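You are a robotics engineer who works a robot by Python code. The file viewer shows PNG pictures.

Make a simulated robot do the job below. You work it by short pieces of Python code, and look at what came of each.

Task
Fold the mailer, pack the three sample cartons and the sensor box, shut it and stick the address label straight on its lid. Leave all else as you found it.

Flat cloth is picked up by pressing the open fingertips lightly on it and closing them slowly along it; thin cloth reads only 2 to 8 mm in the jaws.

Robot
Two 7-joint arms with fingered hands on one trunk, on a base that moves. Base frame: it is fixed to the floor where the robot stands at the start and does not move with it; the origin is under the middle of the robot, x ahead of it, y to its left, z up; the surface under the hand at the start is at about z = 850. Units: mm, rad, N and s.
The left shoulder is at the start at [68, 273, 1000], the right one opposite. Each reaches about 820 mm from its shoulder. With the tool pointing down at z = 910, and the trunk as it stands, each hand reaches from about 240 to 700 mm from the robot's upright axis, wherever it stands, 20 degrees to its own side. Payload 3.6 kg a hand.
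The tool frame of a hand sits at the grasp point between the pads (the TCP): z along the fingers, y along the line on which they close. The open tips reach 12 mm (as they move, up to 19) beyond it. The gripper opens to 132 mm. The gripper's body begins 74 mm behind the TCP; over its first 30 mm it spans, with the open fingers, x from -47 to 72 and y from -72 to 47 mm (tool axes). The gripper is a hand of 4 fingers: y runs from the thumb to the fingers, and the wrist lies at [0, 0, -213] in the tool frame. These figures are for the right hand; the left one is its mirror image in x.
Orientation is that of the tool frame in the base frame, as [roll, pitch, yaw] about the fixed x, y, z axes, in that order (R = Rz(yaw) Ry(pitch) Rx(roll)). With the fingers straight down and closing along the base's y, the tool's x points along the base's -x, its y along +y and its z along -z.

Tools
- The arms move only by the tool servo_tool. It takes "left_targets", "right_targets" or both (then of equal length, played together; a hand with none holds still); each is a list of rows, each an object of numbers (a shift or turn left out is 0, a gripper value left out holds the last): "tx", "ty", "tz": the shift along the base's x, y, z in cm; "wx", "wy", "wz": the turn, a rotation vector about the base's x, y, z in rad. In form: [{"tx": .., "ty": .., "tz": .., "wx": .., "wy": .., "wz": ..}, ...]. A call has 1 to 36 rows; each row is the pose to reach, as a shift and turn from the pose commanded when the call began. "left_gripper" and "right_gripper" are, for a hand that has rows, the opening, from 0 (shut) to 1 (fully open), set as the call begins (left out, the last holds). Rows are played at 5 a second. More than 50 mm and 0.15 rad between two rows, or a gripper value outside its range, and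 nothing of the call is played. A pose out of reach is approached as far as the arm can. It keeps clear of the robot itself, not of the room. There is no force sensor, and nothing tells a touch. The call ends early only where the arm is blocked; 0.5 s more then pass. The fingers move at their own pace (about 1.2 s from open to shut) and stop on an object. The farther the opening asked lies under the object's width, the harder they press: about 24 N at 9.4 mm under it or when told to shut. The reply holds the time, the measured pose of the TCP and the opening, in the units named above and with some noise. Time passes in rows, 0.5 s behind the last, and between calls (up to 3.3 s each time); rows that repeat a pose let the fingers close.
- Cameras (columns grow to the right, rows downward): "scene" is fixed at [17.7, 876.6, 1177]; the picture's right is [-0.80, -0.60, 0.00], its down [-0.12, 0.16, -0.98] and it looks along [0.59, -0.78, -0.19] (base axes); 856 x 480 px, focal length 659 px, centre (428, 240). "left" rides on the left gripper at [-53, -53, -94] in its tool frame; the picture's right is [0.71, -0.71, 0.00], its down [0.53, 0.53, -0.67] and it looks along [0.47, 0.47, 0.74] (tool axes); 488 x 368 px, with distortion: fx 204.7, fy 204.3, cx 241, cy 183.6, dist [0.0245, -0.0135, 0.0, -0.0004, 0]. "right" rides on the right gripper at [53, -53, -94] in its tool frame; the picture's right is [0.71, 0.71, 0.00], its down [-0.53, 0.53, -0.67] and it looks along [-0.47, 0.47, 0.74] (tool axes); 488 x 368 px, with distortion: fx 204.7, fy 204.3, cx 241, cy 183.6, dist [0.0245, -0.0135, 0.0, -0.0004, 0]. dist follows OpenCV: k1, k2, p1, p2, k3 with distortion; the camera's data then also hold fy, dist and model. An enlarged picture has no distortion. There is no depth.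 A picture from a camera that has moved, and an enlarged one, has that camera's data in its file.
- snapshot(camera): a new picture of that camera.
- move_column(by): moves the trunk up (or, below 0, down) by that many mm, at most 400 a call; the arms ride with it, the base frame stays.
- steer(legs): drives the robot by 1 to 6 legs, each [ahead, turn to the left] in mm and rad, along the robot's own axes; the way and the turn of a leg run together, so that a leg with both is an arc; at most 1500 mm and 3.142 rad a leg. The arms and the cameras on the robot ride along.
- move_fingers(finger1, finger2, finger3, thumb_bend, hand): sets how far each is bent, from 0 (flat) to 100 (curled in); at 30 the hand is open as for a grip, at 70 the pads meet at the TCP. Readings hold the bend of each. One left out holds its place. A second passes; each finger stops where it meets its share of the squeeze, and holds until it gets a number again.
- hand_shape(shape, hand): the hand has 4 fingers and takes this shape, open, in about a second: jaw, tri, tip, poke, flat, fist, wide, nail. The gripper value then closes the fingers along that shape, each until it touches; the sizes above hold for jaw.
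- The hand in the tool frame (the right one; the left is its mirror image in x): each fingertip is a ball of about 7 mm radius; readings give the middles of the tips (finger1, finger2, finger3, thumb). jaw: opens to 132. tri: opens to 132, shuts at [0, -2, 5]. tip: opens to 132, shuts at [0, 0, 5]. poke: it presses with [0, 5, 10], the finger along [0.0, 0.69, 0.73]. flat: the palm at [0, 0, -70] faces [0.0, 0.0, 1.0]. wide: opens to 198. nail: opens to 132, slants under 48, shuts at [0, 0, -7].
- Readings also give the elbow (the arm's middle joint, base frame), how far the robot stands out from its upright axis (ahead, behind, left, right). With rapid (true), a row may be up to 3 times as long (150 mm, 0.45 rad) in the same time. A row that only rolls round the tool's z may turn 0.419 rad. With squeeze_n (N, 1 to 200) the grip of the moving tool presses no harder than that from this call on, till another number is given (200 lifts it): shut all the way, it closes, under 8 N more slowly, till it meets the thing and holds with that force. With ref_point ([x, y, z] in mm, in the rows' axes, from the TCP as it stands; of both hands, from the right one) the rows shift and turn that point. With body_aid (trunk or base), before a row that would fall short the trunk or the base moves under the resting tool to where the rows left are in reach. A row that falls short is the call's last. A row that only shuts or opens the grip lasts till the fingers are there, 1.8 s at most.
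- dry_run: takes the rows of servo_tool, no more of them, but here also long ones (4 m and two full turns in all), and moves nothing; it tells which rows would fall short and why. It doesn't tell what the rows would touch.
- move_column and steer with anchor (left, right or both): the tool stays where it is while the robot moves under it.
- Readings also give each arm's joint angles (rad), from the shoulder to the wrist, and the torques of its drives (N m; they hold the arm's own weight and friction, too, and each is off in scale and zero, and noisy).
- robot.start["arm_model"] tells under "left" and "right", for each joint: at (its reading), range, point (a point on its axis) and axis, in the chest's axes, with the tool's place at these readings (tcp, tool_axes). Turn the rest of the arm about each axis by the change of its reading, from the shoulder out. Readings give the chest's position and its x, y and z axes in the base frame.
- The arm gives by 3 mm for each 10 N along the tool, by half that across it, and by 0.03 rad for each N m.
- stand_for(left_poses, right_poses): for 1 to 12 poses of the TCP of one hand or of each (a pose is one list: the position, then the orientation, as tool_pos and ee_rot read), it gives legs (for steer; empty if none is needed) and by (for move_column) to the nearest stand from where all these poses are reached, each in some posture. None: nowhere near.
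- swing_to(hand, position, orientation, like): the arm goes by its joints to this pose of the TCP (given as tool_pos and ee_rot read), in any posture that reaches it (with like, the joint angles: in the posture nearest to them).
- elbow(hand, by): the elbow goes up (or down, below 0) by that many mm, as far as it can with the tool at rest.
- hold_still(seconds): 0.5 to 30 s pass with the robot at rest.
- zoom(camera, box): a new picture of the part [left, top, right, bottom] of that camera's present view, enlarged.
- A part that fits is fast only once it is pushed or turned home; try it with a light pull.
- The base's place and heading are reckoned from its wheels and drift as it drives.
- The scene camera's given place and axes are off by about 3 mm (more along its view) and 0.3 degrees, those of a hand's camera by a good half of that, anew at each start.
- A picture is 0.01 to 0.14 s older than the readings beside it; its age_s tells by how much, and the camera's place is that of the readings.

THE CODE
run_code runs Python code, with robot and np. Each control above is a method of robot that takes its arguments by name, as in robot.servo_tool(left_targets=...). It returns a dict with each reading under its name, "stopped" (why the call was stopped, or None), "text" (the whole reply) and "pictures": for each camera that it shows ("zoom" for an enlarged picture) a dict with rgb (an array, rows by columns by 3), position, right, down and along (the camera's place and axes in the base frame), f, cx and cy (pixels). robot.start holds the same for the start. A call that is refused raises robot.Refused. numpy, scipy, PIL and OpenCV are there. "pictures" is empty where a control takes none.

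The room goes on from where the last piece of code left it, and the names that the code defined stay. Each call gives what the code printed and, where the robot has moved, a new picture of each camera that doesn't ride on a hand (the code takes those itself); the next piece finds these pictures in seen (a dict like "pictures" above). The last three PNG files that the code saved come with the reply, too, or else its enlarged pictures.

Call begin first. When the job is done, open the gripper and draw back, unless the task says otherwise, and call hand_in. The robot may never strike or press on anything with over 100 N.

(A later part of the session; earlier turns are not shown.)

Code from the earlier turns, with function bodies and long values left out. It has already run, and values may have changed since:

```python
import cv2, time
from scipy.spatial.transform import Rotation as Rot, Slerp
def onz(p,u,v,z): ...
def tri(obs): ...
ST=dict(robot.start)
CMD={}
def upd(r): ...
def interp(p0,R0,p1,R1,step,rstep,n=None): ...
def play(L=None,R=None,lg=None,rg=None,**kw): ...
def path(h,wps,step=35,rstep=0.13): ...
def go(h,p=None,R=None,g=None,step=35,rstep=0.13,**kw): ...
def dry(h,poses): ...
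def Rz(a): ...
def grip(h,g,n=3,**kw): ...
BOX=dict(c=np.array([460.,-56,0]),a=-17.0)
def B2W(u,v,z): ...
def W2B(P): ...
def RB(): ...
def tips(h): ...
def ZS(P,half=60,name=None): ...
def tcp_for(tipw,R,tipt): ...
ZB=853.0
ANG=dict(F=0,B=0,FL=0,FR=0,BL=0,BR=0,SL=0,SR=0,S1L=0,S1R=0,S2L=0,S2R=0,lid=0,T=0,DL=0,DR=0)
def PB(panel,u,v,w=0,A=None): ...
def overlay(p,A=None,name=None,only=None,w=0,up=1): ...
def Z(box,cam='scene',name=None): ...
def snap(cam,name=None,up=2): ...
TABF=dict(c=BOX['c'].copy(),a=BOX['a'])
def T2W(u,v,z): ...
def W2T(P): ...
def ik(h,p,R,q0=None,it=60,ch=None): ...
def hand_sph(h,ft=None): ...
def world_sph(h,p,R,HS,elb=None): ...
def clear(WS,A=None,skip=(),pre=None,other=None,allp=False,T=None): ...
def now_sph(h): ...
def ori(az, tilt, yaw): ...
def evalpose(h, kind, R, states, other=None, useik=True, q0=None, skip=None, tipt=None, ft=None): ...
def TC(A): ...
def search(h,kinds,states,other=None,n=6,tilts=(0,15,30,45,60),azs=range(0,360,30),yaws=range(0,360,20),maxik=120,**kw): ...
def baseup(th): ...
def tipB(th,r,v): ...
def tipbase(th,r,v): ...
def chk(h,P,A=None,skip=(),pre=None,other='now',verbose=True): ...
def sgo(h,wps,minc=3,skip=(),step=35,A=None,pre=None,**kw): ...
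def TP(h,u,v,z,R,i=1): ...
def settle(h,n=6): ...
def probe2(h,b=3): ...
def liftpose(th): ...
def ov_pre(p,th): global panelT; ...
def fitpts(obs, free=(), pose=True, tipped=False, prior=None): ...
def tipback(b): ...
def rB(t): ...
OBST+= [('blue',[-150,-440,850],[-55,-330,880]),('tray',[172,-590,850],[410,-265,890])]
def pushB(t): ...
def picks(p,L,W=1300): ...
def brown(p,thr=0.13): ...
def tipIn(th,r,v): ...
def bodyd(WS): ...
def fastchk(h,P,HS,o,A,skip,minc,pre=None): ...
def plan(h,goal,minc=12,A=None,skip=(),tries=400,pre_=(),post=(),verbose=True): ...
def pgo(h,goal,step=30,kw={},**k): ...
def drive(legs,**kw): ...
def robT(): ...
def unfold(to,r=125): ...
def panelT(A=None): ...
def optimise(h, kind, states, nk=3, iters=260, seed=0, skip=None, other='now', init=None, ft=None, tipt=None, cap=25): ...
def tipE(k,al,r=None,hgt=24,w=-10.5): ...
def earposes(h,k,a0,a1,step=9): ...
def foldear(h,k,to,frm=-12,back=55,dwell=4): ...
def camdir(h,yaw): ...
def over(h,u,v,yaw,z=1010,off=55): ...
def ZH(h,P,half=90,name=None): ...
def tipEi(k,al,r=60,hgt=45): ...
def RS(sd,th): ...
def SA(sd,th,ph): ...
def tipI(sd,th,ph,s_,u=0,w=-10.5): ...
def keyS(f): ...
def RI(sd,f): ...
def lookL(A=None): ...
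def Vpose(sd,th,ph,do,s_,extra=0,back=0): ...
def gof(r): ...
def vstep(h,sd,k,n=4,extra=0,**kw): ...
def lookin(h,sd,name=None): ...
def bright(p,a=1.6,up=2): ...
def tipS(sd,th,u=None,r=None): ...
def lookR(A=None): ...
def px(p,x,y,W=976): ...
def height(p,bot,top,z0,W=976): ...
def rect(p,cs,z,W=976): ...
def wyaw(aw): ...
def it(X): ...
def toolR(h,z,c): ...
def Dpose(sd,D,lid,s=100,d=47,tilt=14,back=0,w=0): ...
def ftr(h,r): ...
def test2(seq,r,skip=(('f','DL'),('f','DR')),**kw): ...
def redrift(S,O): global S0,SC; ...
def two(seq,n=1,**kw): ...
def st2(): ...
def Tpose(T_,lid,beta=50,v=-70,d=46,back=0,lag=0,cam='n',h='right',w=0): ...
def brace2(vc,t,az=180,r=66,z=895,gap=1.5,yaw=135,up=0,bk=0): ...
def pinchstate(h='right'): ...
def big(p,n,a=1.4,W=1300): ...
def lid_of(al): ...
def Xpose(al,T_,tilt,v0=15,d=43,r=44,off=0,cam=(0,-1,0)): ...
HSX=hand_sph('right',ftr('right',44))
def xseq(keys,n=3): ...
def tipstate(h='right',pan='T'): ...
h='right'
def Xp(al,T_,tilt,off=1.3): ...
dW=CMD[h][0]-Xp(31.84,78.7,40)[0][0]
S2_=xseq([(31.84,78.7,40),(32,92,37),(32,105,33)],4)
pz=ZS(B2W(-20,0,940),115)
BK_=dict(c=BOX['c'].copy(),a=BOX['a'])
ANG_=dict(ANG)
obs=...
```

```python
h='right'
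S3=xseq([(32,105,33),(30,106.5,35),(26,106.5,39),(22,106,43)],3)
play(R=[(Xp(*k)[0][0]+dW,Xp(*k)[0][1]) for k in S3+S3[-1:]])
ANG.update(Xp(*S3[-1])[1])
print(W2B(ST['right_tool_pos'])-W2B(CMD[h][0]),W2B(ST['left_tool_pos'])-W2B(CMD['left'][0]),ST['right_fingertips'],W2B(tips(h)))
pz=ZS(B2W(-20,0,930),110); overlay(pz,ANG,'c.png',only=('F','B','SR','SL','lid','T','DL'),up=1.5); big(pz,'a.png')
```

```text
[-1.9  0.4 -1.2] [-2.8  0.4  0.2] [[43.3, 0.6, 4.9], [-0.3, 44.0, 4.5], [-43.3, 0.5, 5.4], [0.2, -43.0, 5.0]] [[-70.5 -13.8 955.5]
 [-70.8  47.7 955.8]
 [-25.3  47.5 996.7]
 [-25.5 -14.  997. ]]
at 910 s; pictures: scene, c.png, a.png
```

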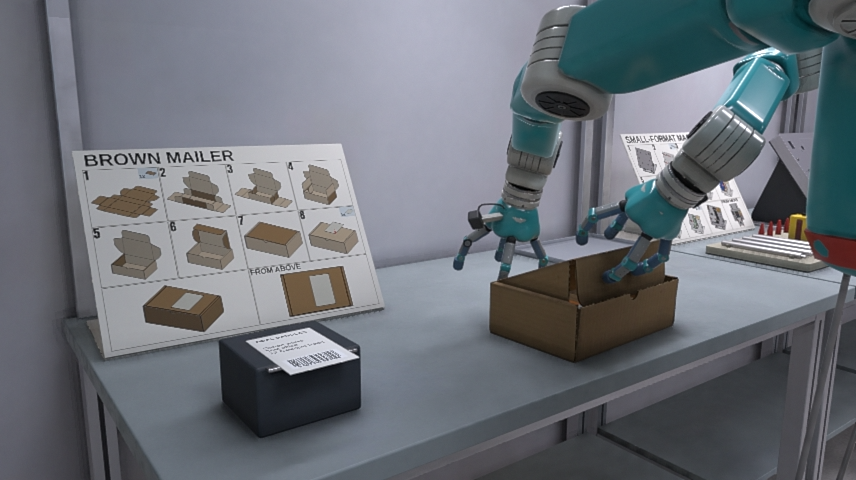

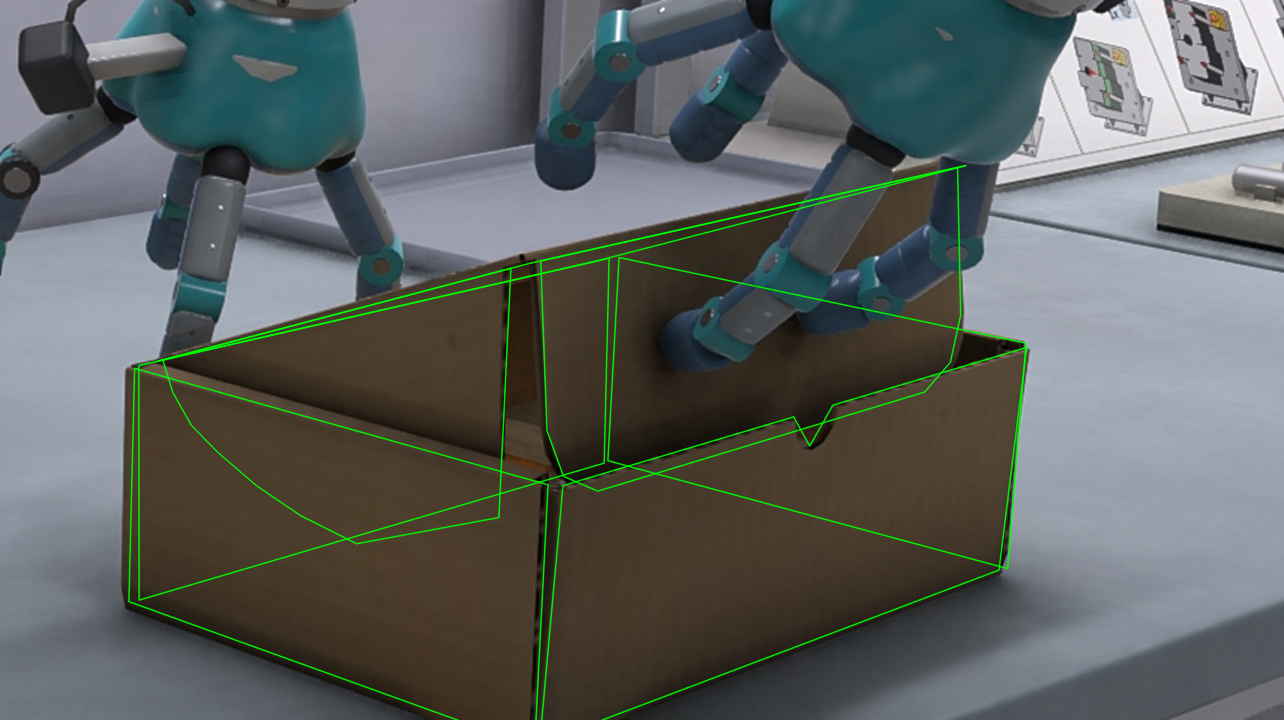

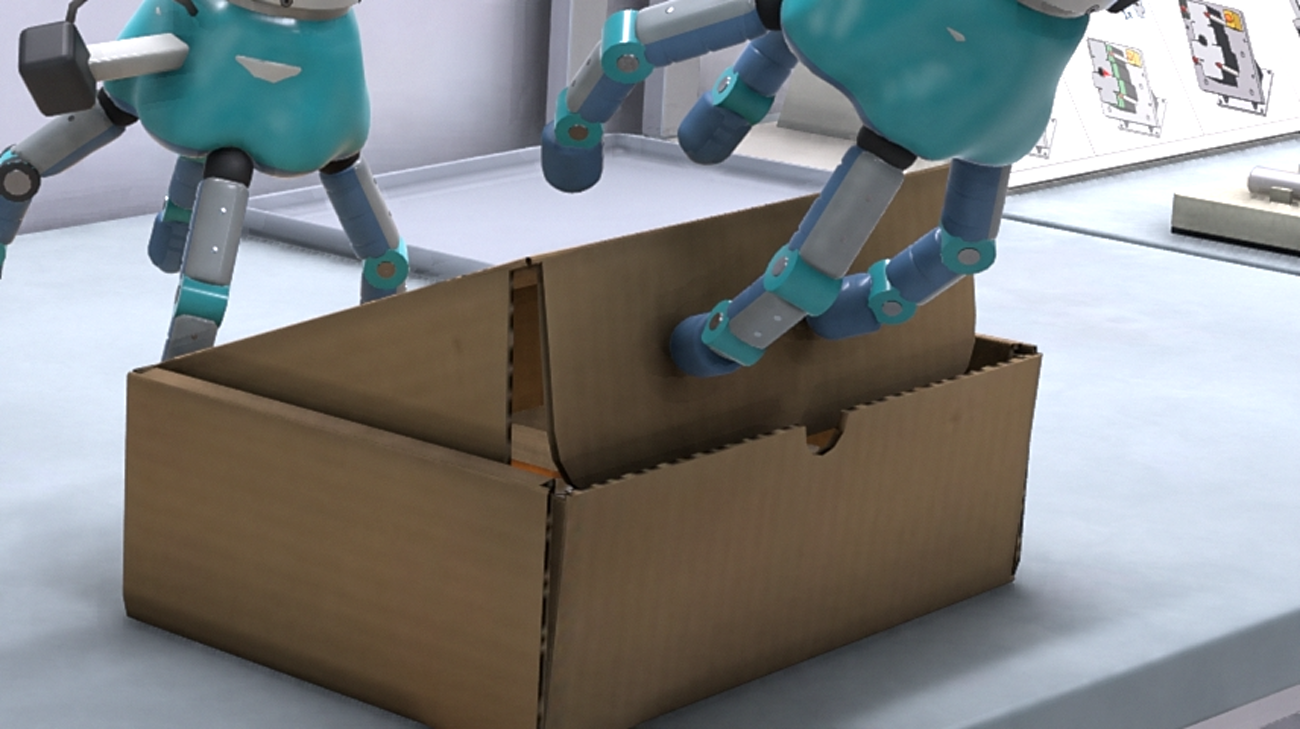

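```python
h='right'
def Lp(al,tilt,s=122,v0=16.6,r=44,off=0):
    A={'lid':lid_of(al),'T':min(104,90+al*0.7)}; t=np.radians(tilt); R=toolR('right',[np.sin(t),0,-np.cos(t)],(0,-1,0))
    up=PB('lid',151+s,v0,-9-off,A); e=np.array([np.cos(t),0,np.sin(t)])
    return (tcp_for(B2W(*(up-e*r/np.sqrt(2))),R,[0,0,5]),R),A
S4=xseq([(22,106,43),(17,104,44)],3); P=[(Xp(*k)[0][0]+dW*.6,Xp(*k)[0][1]) for k in S4]
gB=Lp(17,25)[0]; P+=interp(*P[-1],gB[0],gB[1],0,0,4)
S5=xseq([(17,25),(12,15),(6,4)],3); P+=[Lp(*k)[0] for k in S5]
q=None
for al,t in [(17,25),(12,15),(6,4),(3,-1),(0,-6),(-2,-8)]:
    g,A=Lp(al,t); q,e,PP=ik(h,*g,q,it=150); AA=dict(ANG); AA.update(A)
    c=clear(world_sph(h,*g,HSX,PP[3]),AA,[('f2d','lid'),('f3d','lid')],other=now_sph('left'),allp=True)[:3]
    print(al,t,[(round(float(x[0])),str(x[1]),x[2]) for x in c],'e%.3f'%e)
play(R=P+P[-1:])
ANG.update(Lp(6,4)[1])
print(W2B(ST['right_tool_pos'])-W2B(CMD[h][0]),ST['right_fingertips'],W2B(tips(h)))
pz=ZS(B2W(-20,0,920),110); overlay(pz,ANG,'c.png',only=('F','B','SR','SL','lid'),up=1.5); big(pz,'a.png')
```

```text
17 25 [(12, 'f0d', 'F'), (13, 'f2m', 'lid'), (15, 'f0d', 'T')] e0.002
12 15 [(14, 'f2m', 'lid'), (16, 'f1d', 'F'), (20, 'f1d', 'T')] e0.000
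6 4 [(13, 'f2m', 'lid'), (19, 'f0d', 'F'), (21, 'f3d', 'T')] e0.001
3 -1 [(13, 'f3m', 'lid'), (15, 'wrist', 'other:fore'), (20, 'f1d', 'F')] e0.000
0 -6 [(3, 'wrist', 'other:fore'), (12, 'f2m', 'lid'), (19, 'f0d', 'F')] e0.000
-2 -8 [(-2, 'wrist', 'other:fore'), (11, 'f2m', 'lid'), (18, 'f1d', 'F')] e0.001
[-0.8  2.  -0.4] [[44.1, -0.1, 5.0], [-0.3, 44.0, 4.5], [-42.3, 0.2, 5.2], [0.3, -44.0, 4.9]] [[-104.1  -12.6  944.2]
 [-103.9   50.   945.1]
 [ -43.3   48.7  948.7]
 [ -42.3  -12.7  948.7]]
at 913 s; pictures: scene, c.png, a.png
```

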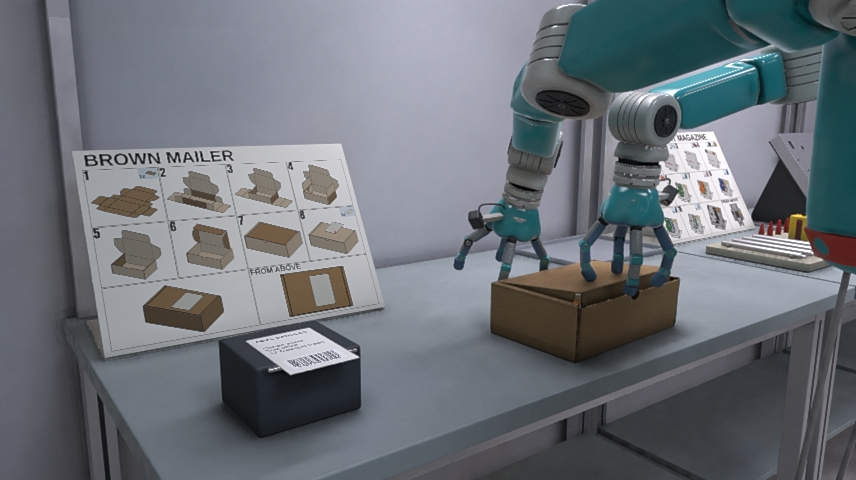

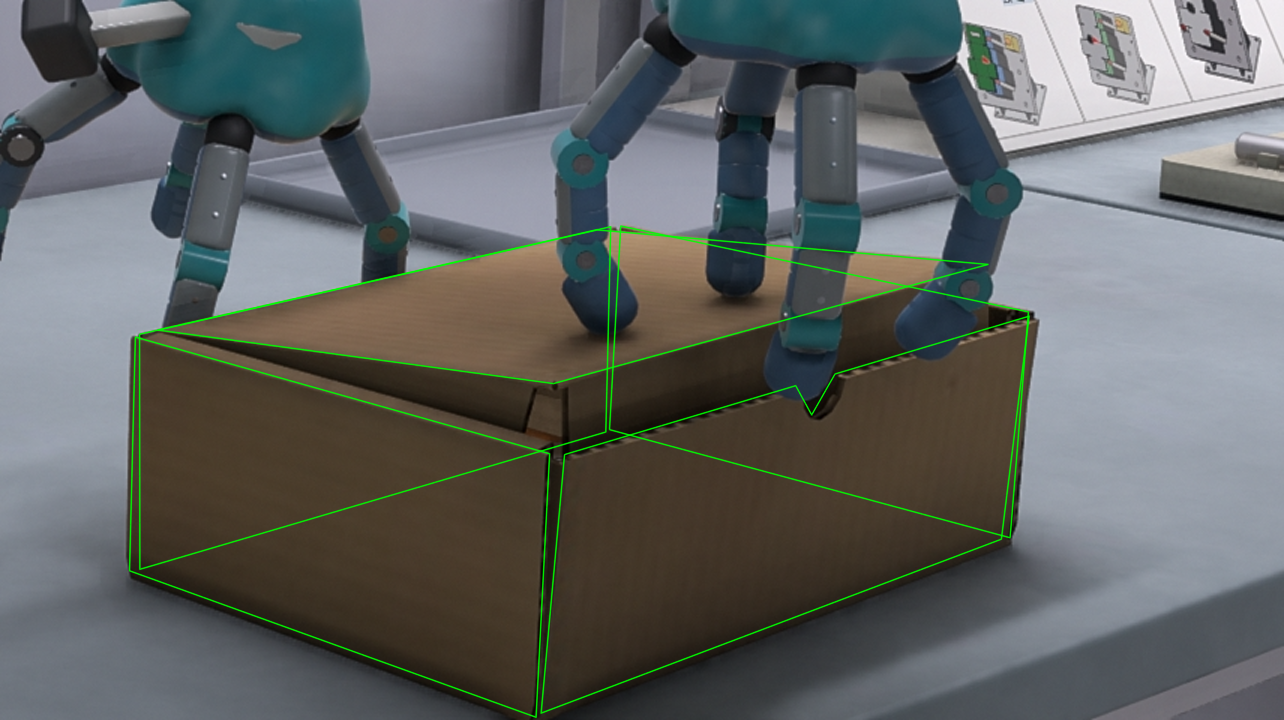

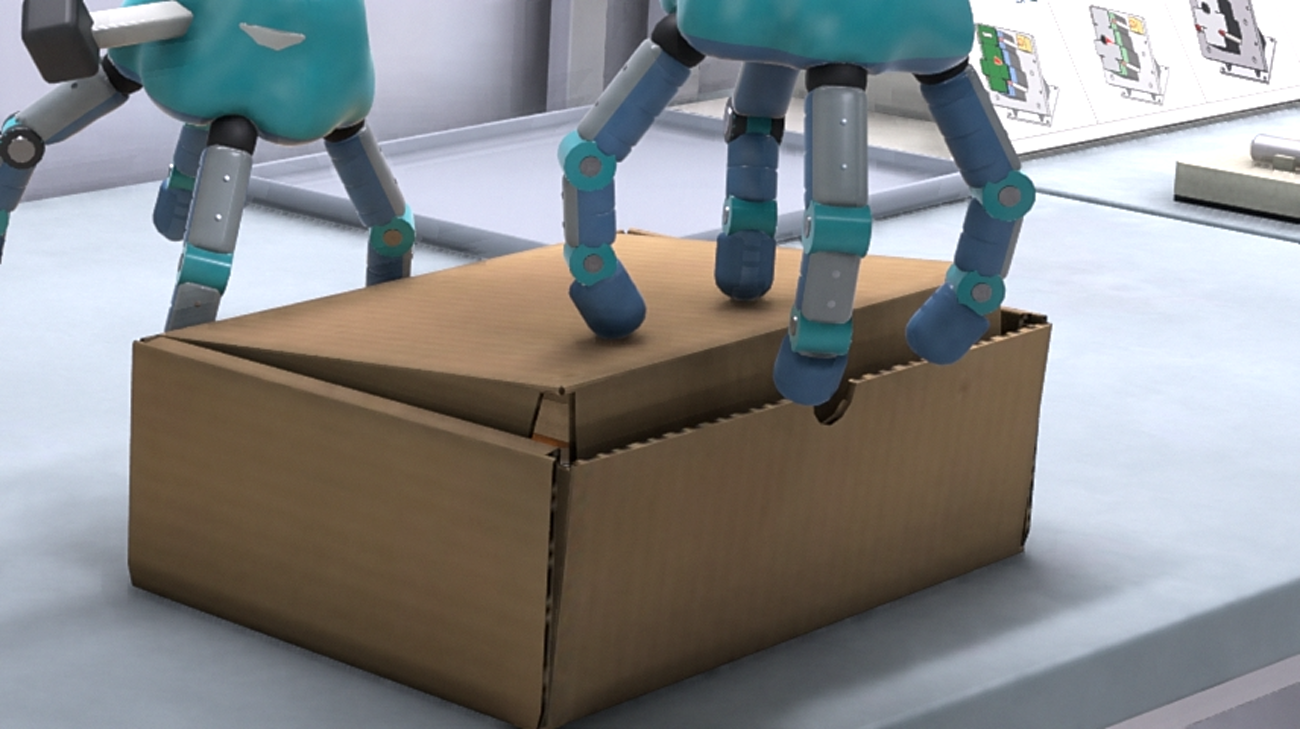

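```python
p0=CMD['left'][0]
sgo('left',[(p0+RB().apply([8,6,8]),None),(p0+RB().apply([8,40,60]),None),(B2W(60,250,1010),ori(90,10,150))],minc=-2,step=25)
h='right'
play(R=[Lp(al,t)[0] for al,t in [(4.5,3),(3,2),(1.5,1),(0,0),(-0.7,0),(-1.3,0)]]+[Lp(-1.3,0)[0]]*8)
print(W2B(ST['right_tool_pos'])-W2B(CMD[h][0]),ST['right_fingertips'],W2B(tips(h)))
ANG.update(lid=lid_of(0),T=90,DL=89,DR=89)
pz=ZS(B2W(-20,0,915),100); big(pz,'a.png')
play(R=[Lp(al,0)[0] for al in (0,1.5,3,6)]); go(h,CMD[h][0]+[0,0,50],None)
upd(robot.hold_still(seconds=2))
pz=ZS(B2W(-20,0,915),100); big(pz,'b.png'); overlay(pz,ANG,'c.png',only=('F','B','SR','SL','lid'),up=1.5)
```

```text
chk left (9.8, 'f1m', 'B', 0) of 12 q [1.45, 1.01, -1.59, 1.41, 1.87, -1.15, -1.4]
[-1.5  2.6 -0.1] [[44.1, -0.1, 5.0], [-0.3, 44.0, 4.5], [-43.8, 0.7, 5.3], [0.3, -44.0, 4.9]] [[-106.8  -12.   933.6]
 [-106.4   50.6  934.1]
 [ -45.    50.5  933.3]
 [ -44.8  -12.3  933.7]]
at 924 s; pictures: scene, a.png, b.png, c.png
```

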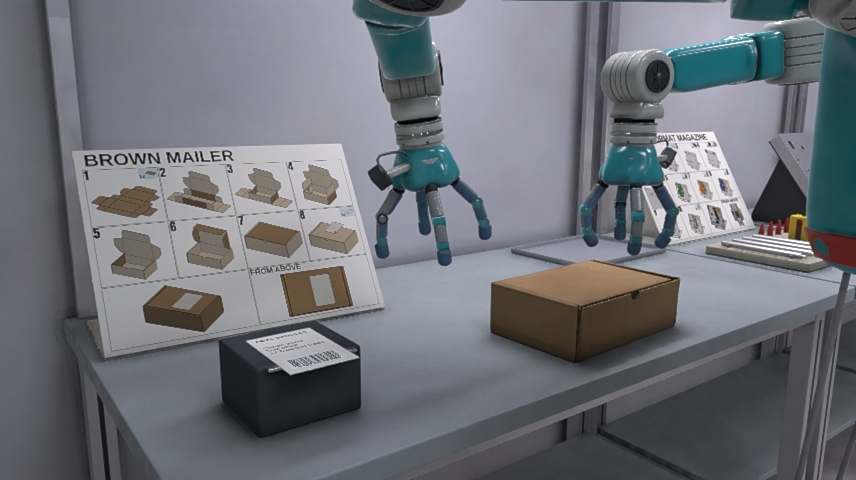

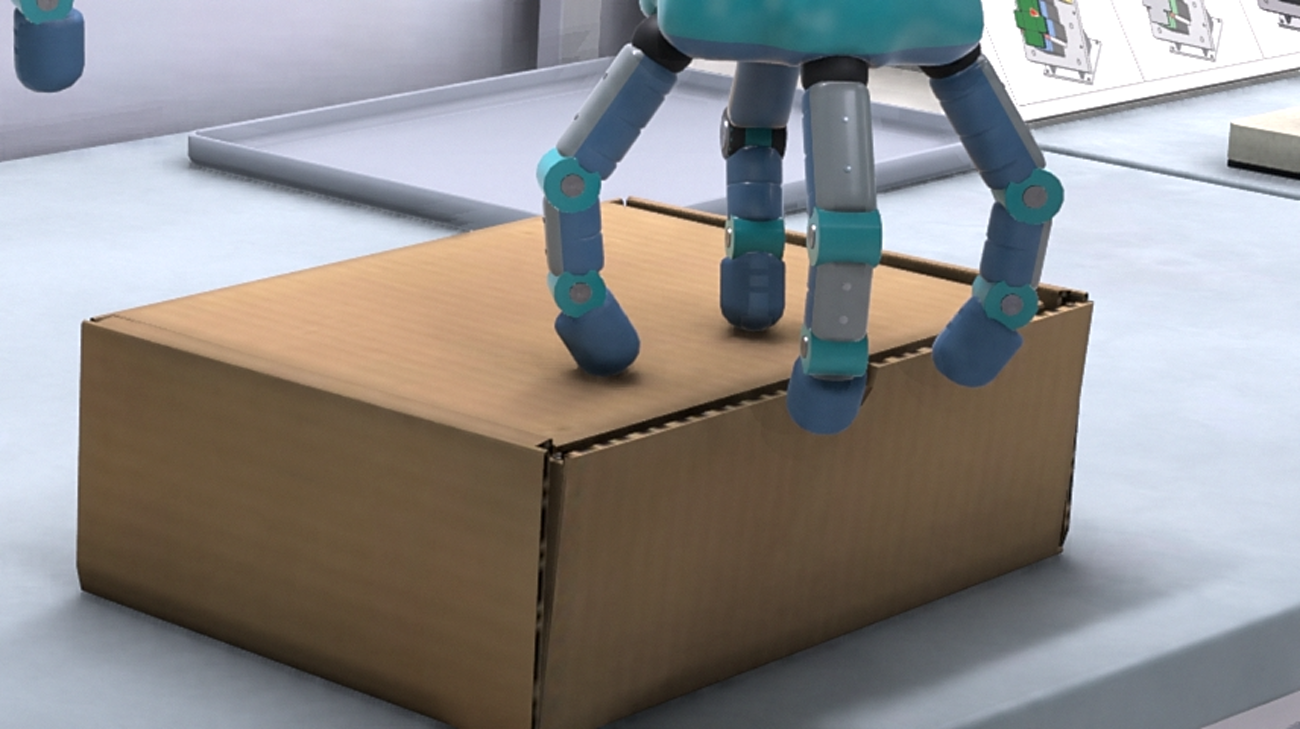

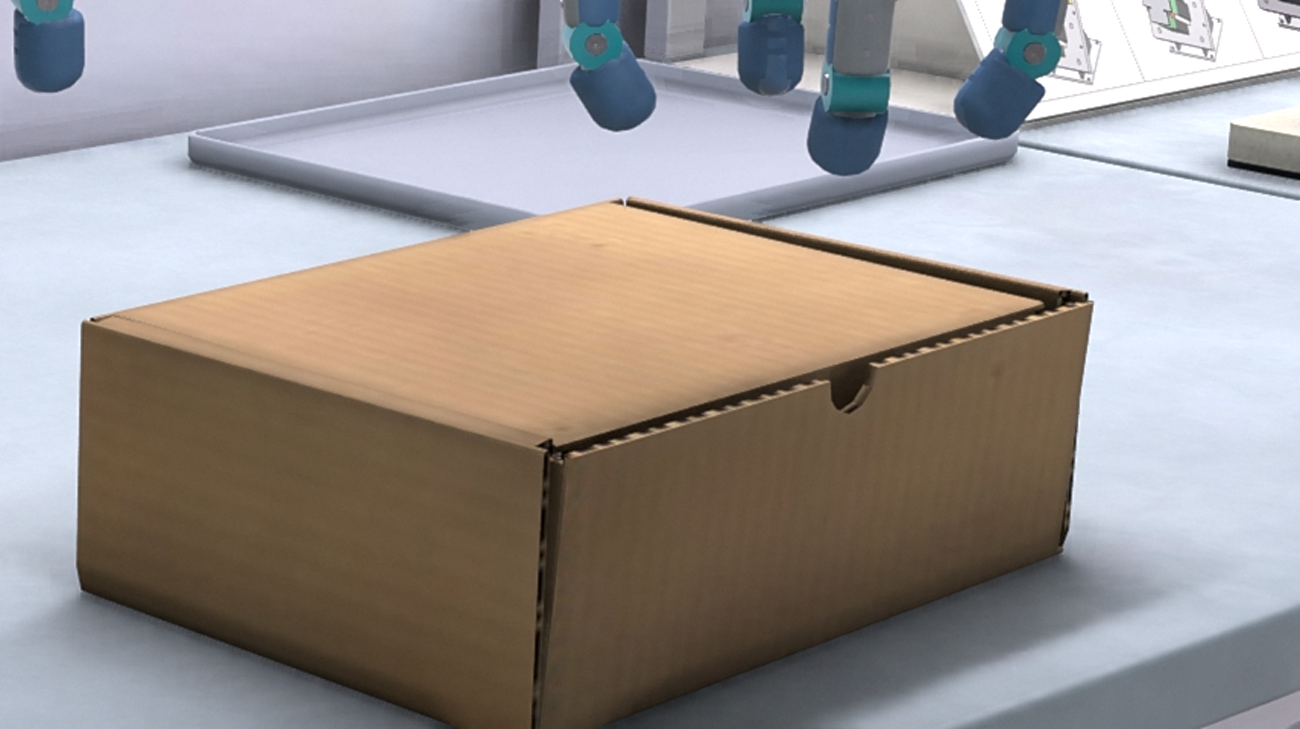

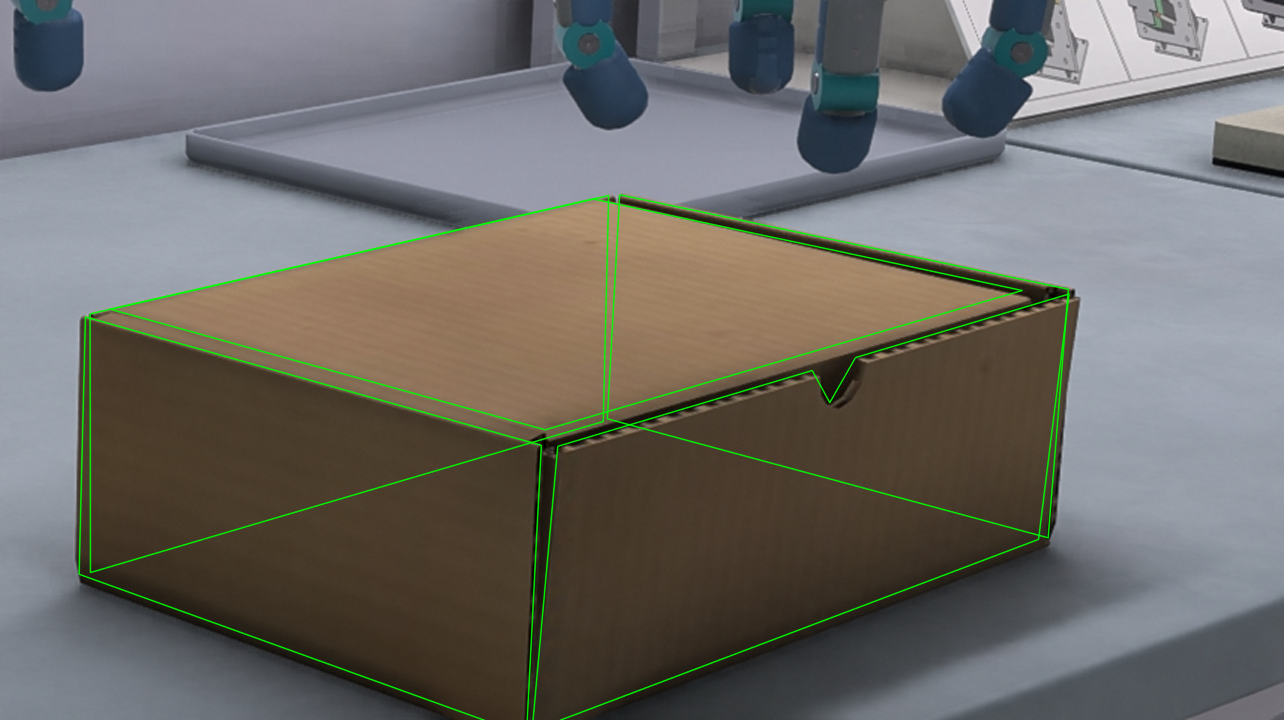

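```python
ANG.update(lid=lid_of(-0.5))
sgo('right',[(B2W(0,-260,1020),ori(0,0,20))],minc=8)
grip('left',1.0,1)
sgo('left',[(T2W(-90,380,1030),ori(0,0,225)),(T2W(-105,478,1020),ori(0,0,225))],minc=10)
z1=Z([270,200,400,330]); big(z1,'a.png',1.1,1100)
zl=ZH('left',T2W(-78,476,925),85); big(zl,'b.png',1.1,1200)
zs=Z([225,315,375,399]); big(zs,'c.png',1.3)
```

```text
chk right (63.6, 'f2d', 'lid', 0) of 9 q [1.39, 0.9, -1.39, 1.5, 1.6, -1.4, -1.13]
  chk left (75.7, 'f3d', 'printer', 4) of 14 q [1.47, 1.48, -1.8, 1.6, 1.82, -1.13, -0.38]
at 930 s; pictures: scene, a.png, b.png, c.png
```

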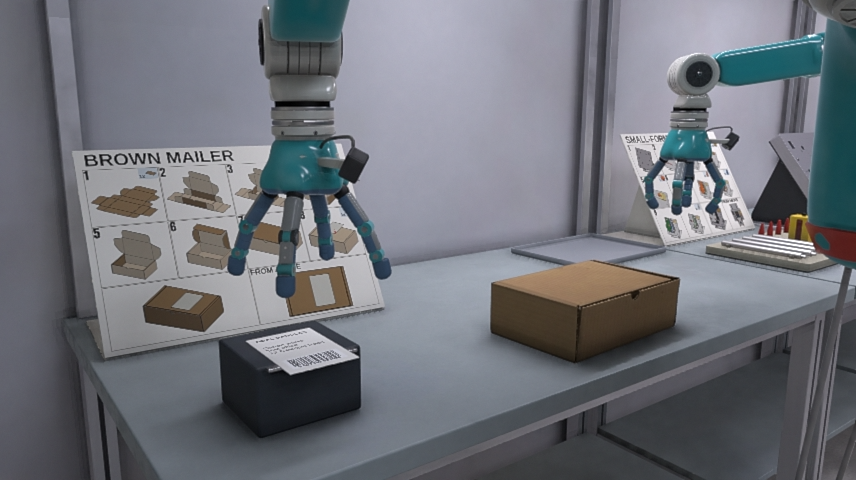

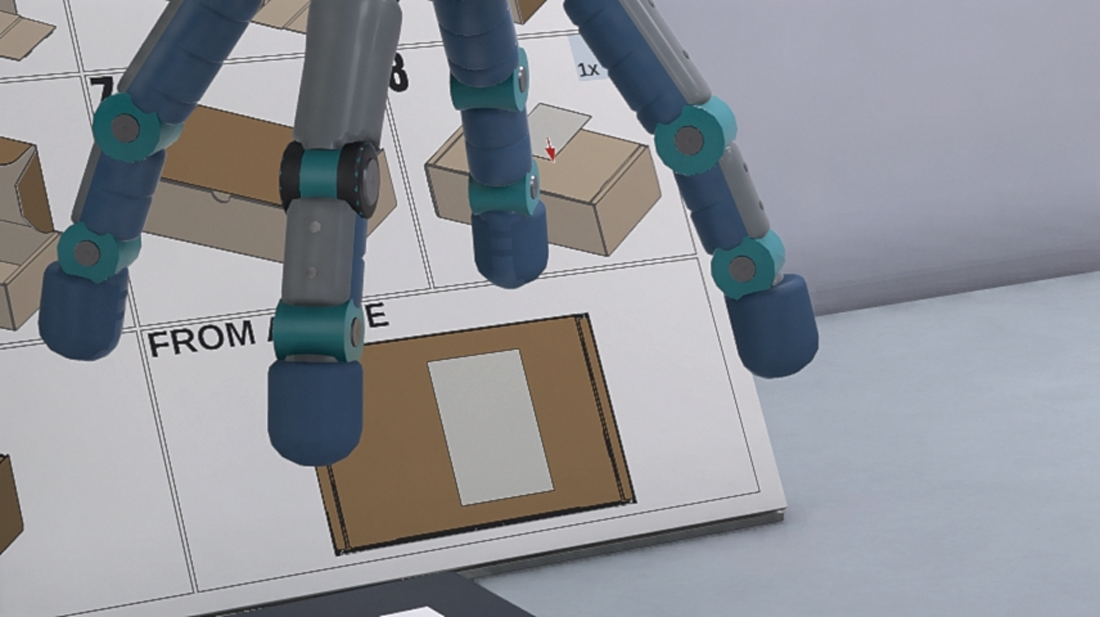

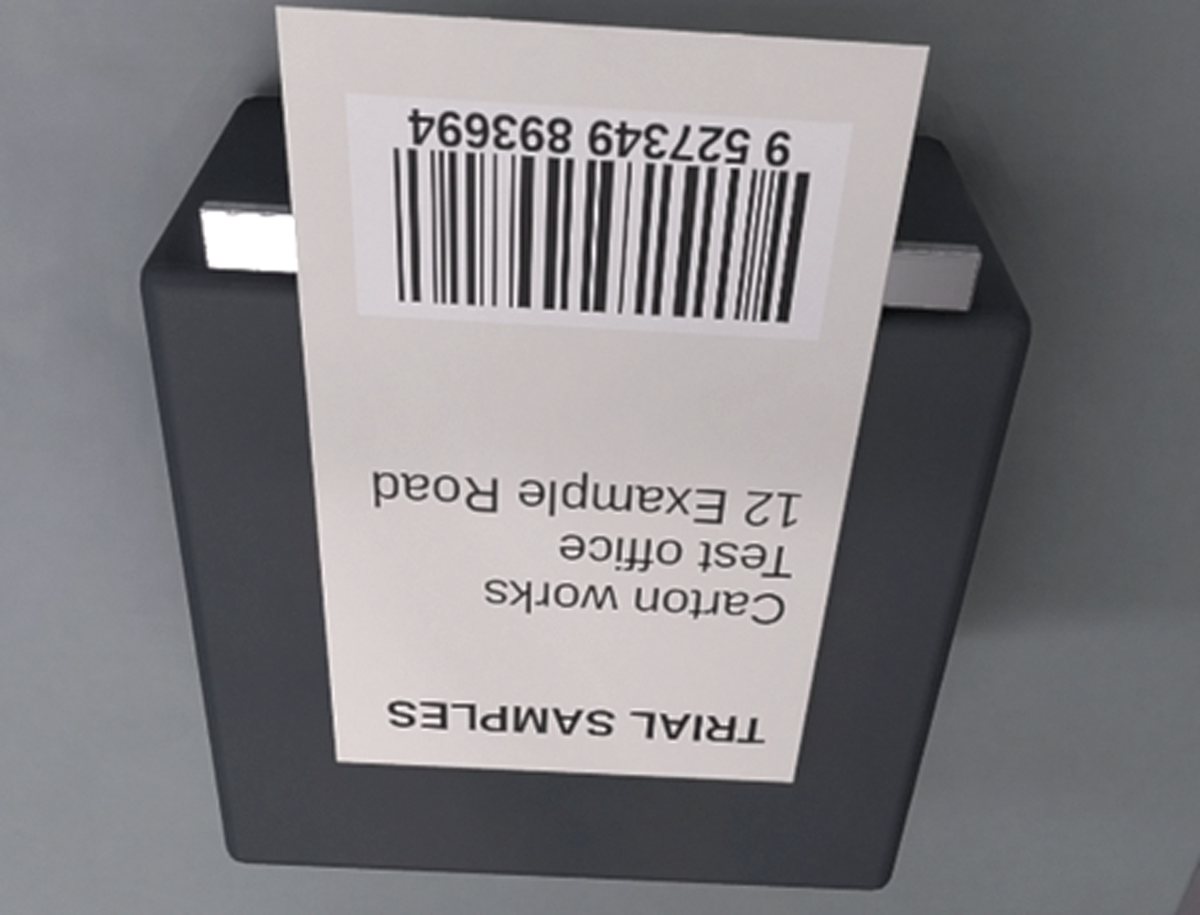

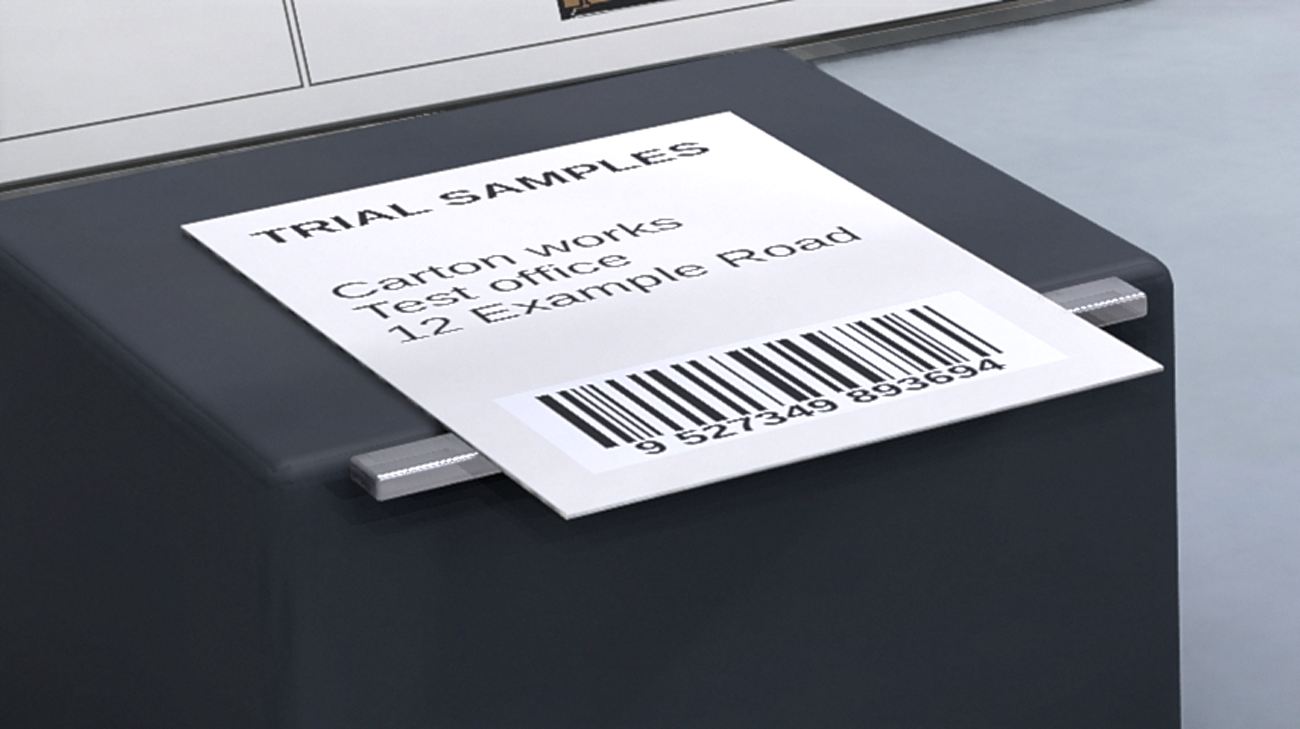

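```python
cs_h=[(337,760),(794,781),(929,45),(276,7)]; cs_s=[(731,112),(181,226),(567,517),(1163,367)]
LX=[]
for a,b in zip(cs_h,cs_s):
    X,e=tri([(zl,*px(zl,*a,1200)),(zs,*px(zs,*b,1300))]); LX.append(X); print(W2T(X).round(1),np.round(e,1))
LX=np.array(LX); print(np.linalg.norm(np.roll(LX,-1,0)-LX,axis=1))
for a,b in (((201,209),(1146,292)),((979,252),(377,474))):
    X,e=tri([(zl,*px(zl,*a,1200)),(zs,*px(zs,*b,1300))]); print('bar',W2T(X).round(1),np.round(e,1))
for z in (922,924,926): r_=rect(zl,cs_h,z,1200); print([W2T(onz(zl,*px(zl,*c,1200),z-1)).round(1) for c in ((201,209),(979,252))])
print('printer front bottom',[W2T(onz(zl,*px(zl,*c,1200),850)).round(1) for c in ((245,97),(938,140))])
```

```text
[-18.6 436.1 924.5] [0.8 0.8]
[-18.3 512.6 924.3] [0.7 0.7]
[-132.9  512.4  924.3] [1.1 1.1]
[-132.8  436.3  924.8] [0.9 0.9]
[ 76.5 114.6  76.2 114.1]
bar [-108.8  424.6  924.3] [0.8 0.8]
bar [-108.6  524.2  923.8] [1.3 1.3]
centre [518.9 430.6 922. ] table [-74.9 473.6 922. ] a(world) -15.8 a(table) 0.1 sides [ 77.4 115.9  77.1 115.5]
[array([-108. ,  423.1,  921. ]), array([-108.4,  523.8,  921. ])]
centre [517.9 430.9 924. ] table [-76.  473.6 924. ] a(world) -15.8 a(table) 0.1 sides [ 76.6 114.7  76.3 114.3]
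[array([-108.7,  423.6,  923. ]), array([-109.1,  523.2,  923. ])]
centre [516.8 431.1 926. ] table [-77.1 473.6 926. ] a(world) -15.8 a(table) 0.1 sides [ 75.8 113.5  75.5 113.1]
[array([-109.5,  424.1,  925. ]), array([-109.9,  522.7,  925. ])]
printer front bottom [array([-99.9, 415.1, 850. ]), array([-99.9, 531.9, 850. ])]
at 930 s; pictures: none, as the robot has not moved
```

```python
h='left'
def RT(): return Rot.from_euler('z',TABF['a'],degrees=True)
def labR(pitch=0,frame='T',dyaw=0):
    t=np.radians(pitch); R=toolR('left',[np.cos(t),0,-np.sin(t)],[0,0,1])
    return Rz(dyaw)*(R if frame=='B' else RT()*RB().inv()*R)
def labP(u,z=924.0,v=474.3,pitch=0): 
    R=labR(pitch); return tcp_for(T2W(u,v,z),R,[0,0,5]),R
OBST[2]=('printer',[-110,412,850],[8,536,925]); OBST.append(('label',[-134,435,923],[-18,514,925]))
grip(h,gof(26),3)
g=labP(-165)
print(chk(h,[g]))
pgo(h,g,minc=15)
print(np.round(ST['left_joint angles'],1),W2T(ST['left_elbow']),W2T(tips(h)))
z1=Z([270,200,400,330]); big(z1,'a.png',1.1,1100)
pl=snap('left'); big(pl,'b.png',1.1,976)
zs=ZS(T2W(-135,474,920),55); big(zs,'c.png',1.3)
```

```text
chk left (26.9, 'f2d', 'label', 0) of 1 q [-0.43, 0.28, 0.3, 1.76, 2.35, -0.36, 0.39]
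(26.9, 'f2d', 'label', 0)
  plan left try 0 spare -0.2 n 27
[-0.5  0.5  0.1  1.8  0.2  0.3  2.7] [-658.7  432.8 1025.5] [[-168.2  490.5  943. ]
 [-168.1  491.2  907.2]
 [-168.   454.5  906.7]
 [-167.5  454.9  943.1]]
at 938 s; pictures: scene, a.png, b.png, c.png
```

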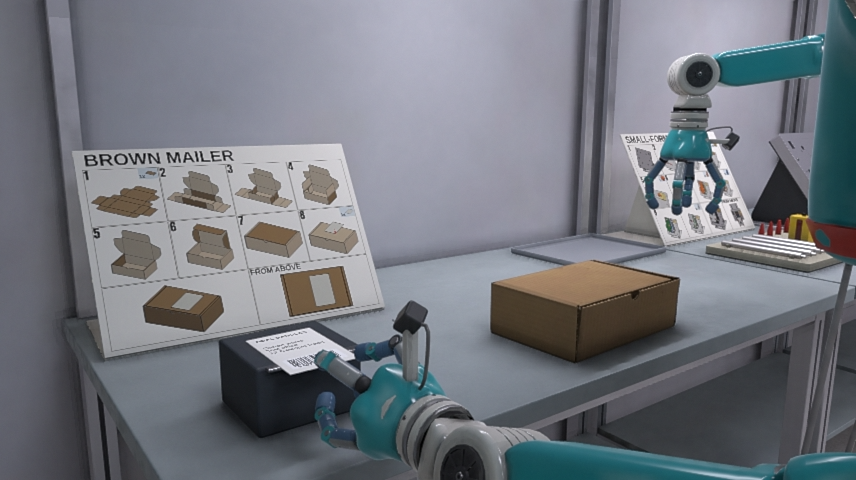

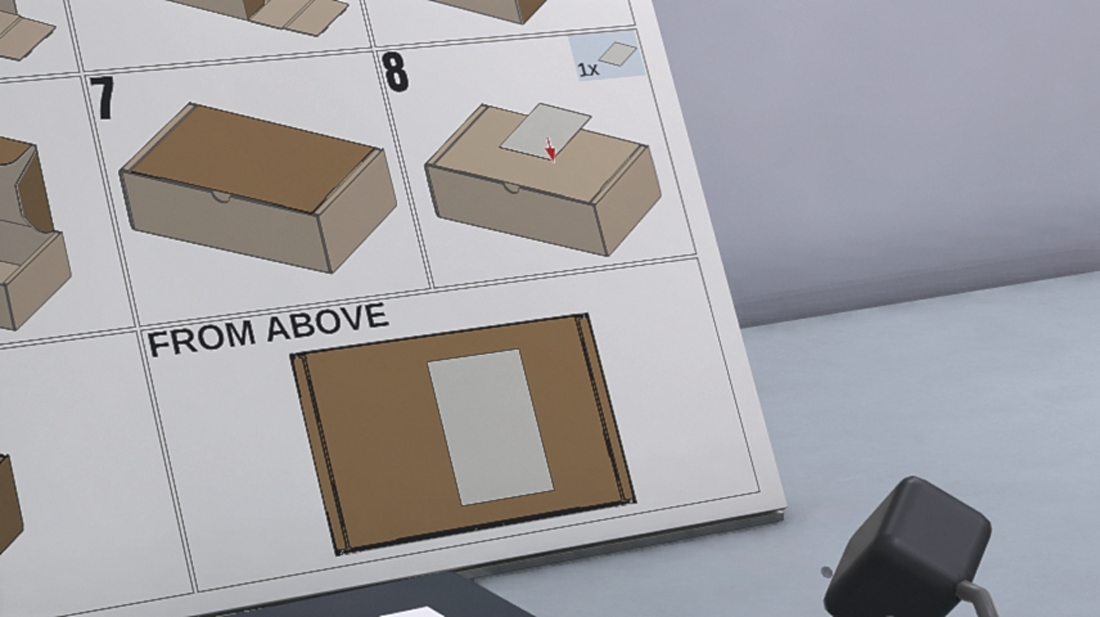

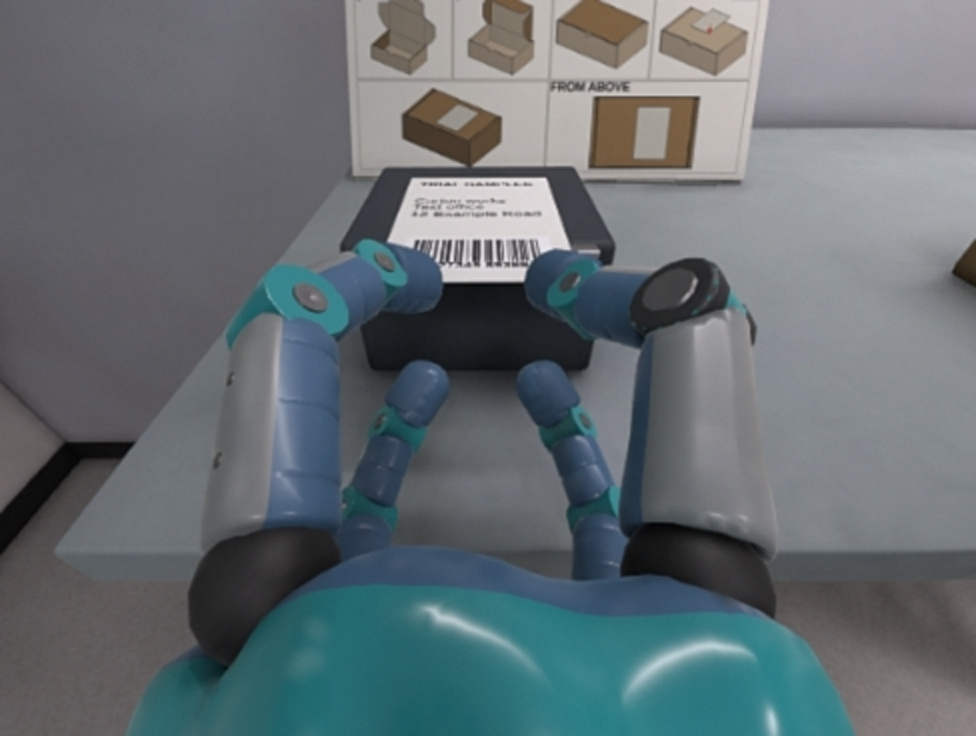

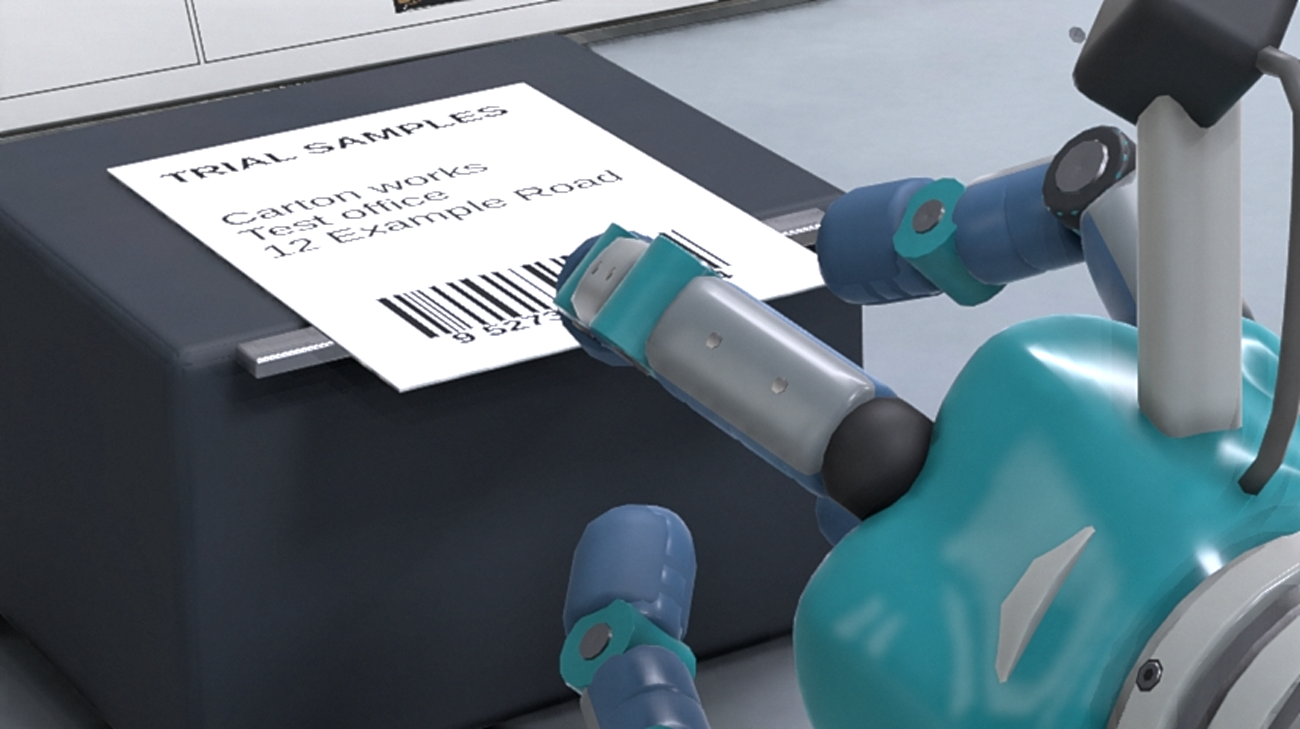

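```python
H=cv2.getPerspectiveTransform(np.float32([(290,354),(587,314),(636,501),(336,555)]),np.float32([(78,122.5),(78,-122.5),(-78,-122.5),(-78,122.5)]))
sl=cv2.perspectiveTransform(np.float32([[(428,362),(519,349),(554,490),(463,505)]]),H)[0]; print(sl,sl.mean(0))
h='left'
def boxP(pitch,ufar=59.5,v=-18,zfar=930,L=103,dyaw=0):
    R=labR(pitch,'B',dyaw); t=np.radians(pitch)
    return B2W(ufar,v,zfar)-R.apply([0,0,L+5]),R
W=[labP(-122),labP(-124,945),labP(-150,975,440),(T2W(-150,250,1000),labR(5)),boxP(18,zfar=970),boxP(18)]
P=path(h,W,35); print(len(P),dry(h,P)[:400])
q=np.array(ST['left_joint angles'])
for i,(p,R) in enumerate(P):
    q,e,PP=ik(h,p,R,q)
    if i%2==0 or i==len(P)-1: print(i,'e%.3f'%e,np.round(q,1),W2T(PP[3]).round(0),W2T(PP[5]).round(0))
for t in (14,16,18,20,22):
    p,R=boxP(t); print(t,[(round(float(x[0])),str(x[1]),x[2]) for x in clear(world_sph(h,p,R,hand_sph(h,ftr(h,7.5))),ANG,allp=True)[:3]],[(round(float(x[0])),str(x[1]),x[2]) for x in clear(world_sph(h,p,R,hand_sph(h,ftr(h,16))),ANG,allp=True)[:2]])
```

```text
[[ 57.   17.8]
 [ 57.2 -58.1]
 [-58.2 -57.4]
 [-57.5  17.7]] [ -0.4 -20. ]
21 every row is in reach
left fingertips at the last pose, as now bent (base frame): [[365.0, -13.0, 979.0], [354.0, -10.0, 944.0], [346.0, -46.0, 944.0], [357.0, -49.0, 979.0]]
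0 e0.000 [-0.4  0.5  0.1  1.7  0.2  0.3  2.7] [-633.  436. 1017.] [-361.  474.  924.]
2 e0.000 [-0.4  0.5  0.1  1.7  0.2  0.2  2.7] [-620.  442. 1017.] [-342.  474.  945.]
4 e0.000 [-0.5  0.5  0.1  2.   0.2  0.1  2.7] [-654.  421. 1017.] [-368.  440.  975.]
6 e0.000 [-0.5  0.3  0.   2.1  0.1 -0.1  2.6] [-656.  374.  997.] [-366.  377.  989.]
8 e0.000 [-0.5  0.1 -0.1  2.2  0.  -0.2  2.5] [-653.  318.  983.] [-364.  313. 1004.]
10 e0.000 [-0.5 -0.  -0.2  2.2 -0.1 -0.3  2.4] [-649.  257.  980.] [-362.  250. 1018.]
12 e0.000 [-0.5 -0.3 -0.3  2.2 -0.3 -0.4  2.3] [-637.  182.  991.] [-350.  181. 1031.]
14 e0.000 [-0.4 -0.3 -0.5  2.1 -0.8 -0.6  2.8] [-613.  180.  984.] [-338.  112. 1044.]
16 e0.000 [-0.3 -0.4 -0.6  1.9 -1.1 -0.7  2.9] [-587.  147.  992.] [-324.   43. 1057.]
18 e0.075 [-0.1 -0.4 -0.7  1.8 -1.1 -0.9  3. ] [-539.  146.  988.] [-309.   -5. 1079.]
20 e0.113 [-0.2 -0.4 -0.6  1.8 -1.1 -0.8  3. ] [-554.  147.  988.] [-308.    5. 1045.]
14 [(4, 'f2p', 'F'), (5, 'f1m', 'lid'), (6, 'f2m', 'T')] [(-1, 'f1p', 'F'), (-1, 'f1m', 'lid')]
16 [(9, 'f2p', 'F'), (9, 'f1m', 'lid'), (10, 'f2m', 'T')] [(4, 'f1m', 'lid'), (4, 'f1p', 'F')]
18 [(13, 'f2p', 'F'), (14, 'f1m', 'lid'), (15, 'f1m', 'T')] [(8, 'f1m', 'lid'), (9, 'f1p', 'F')]
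20 [(18, 'f1m', 'lid'), (18, 'f2p', 'F'), (20, 'f1m', 'T')] [(12, 'f1m', 'lid'), (14, 'f2p', 'F')]
22 [(22, 'f1m', 'lid'), (23, 'f2p', 'F'), (24, 'f1m', 'T')] [(16, 'f1m', 'lid'), (19, 'f1p', 'F')]
at 938 s; pictures: scene
```

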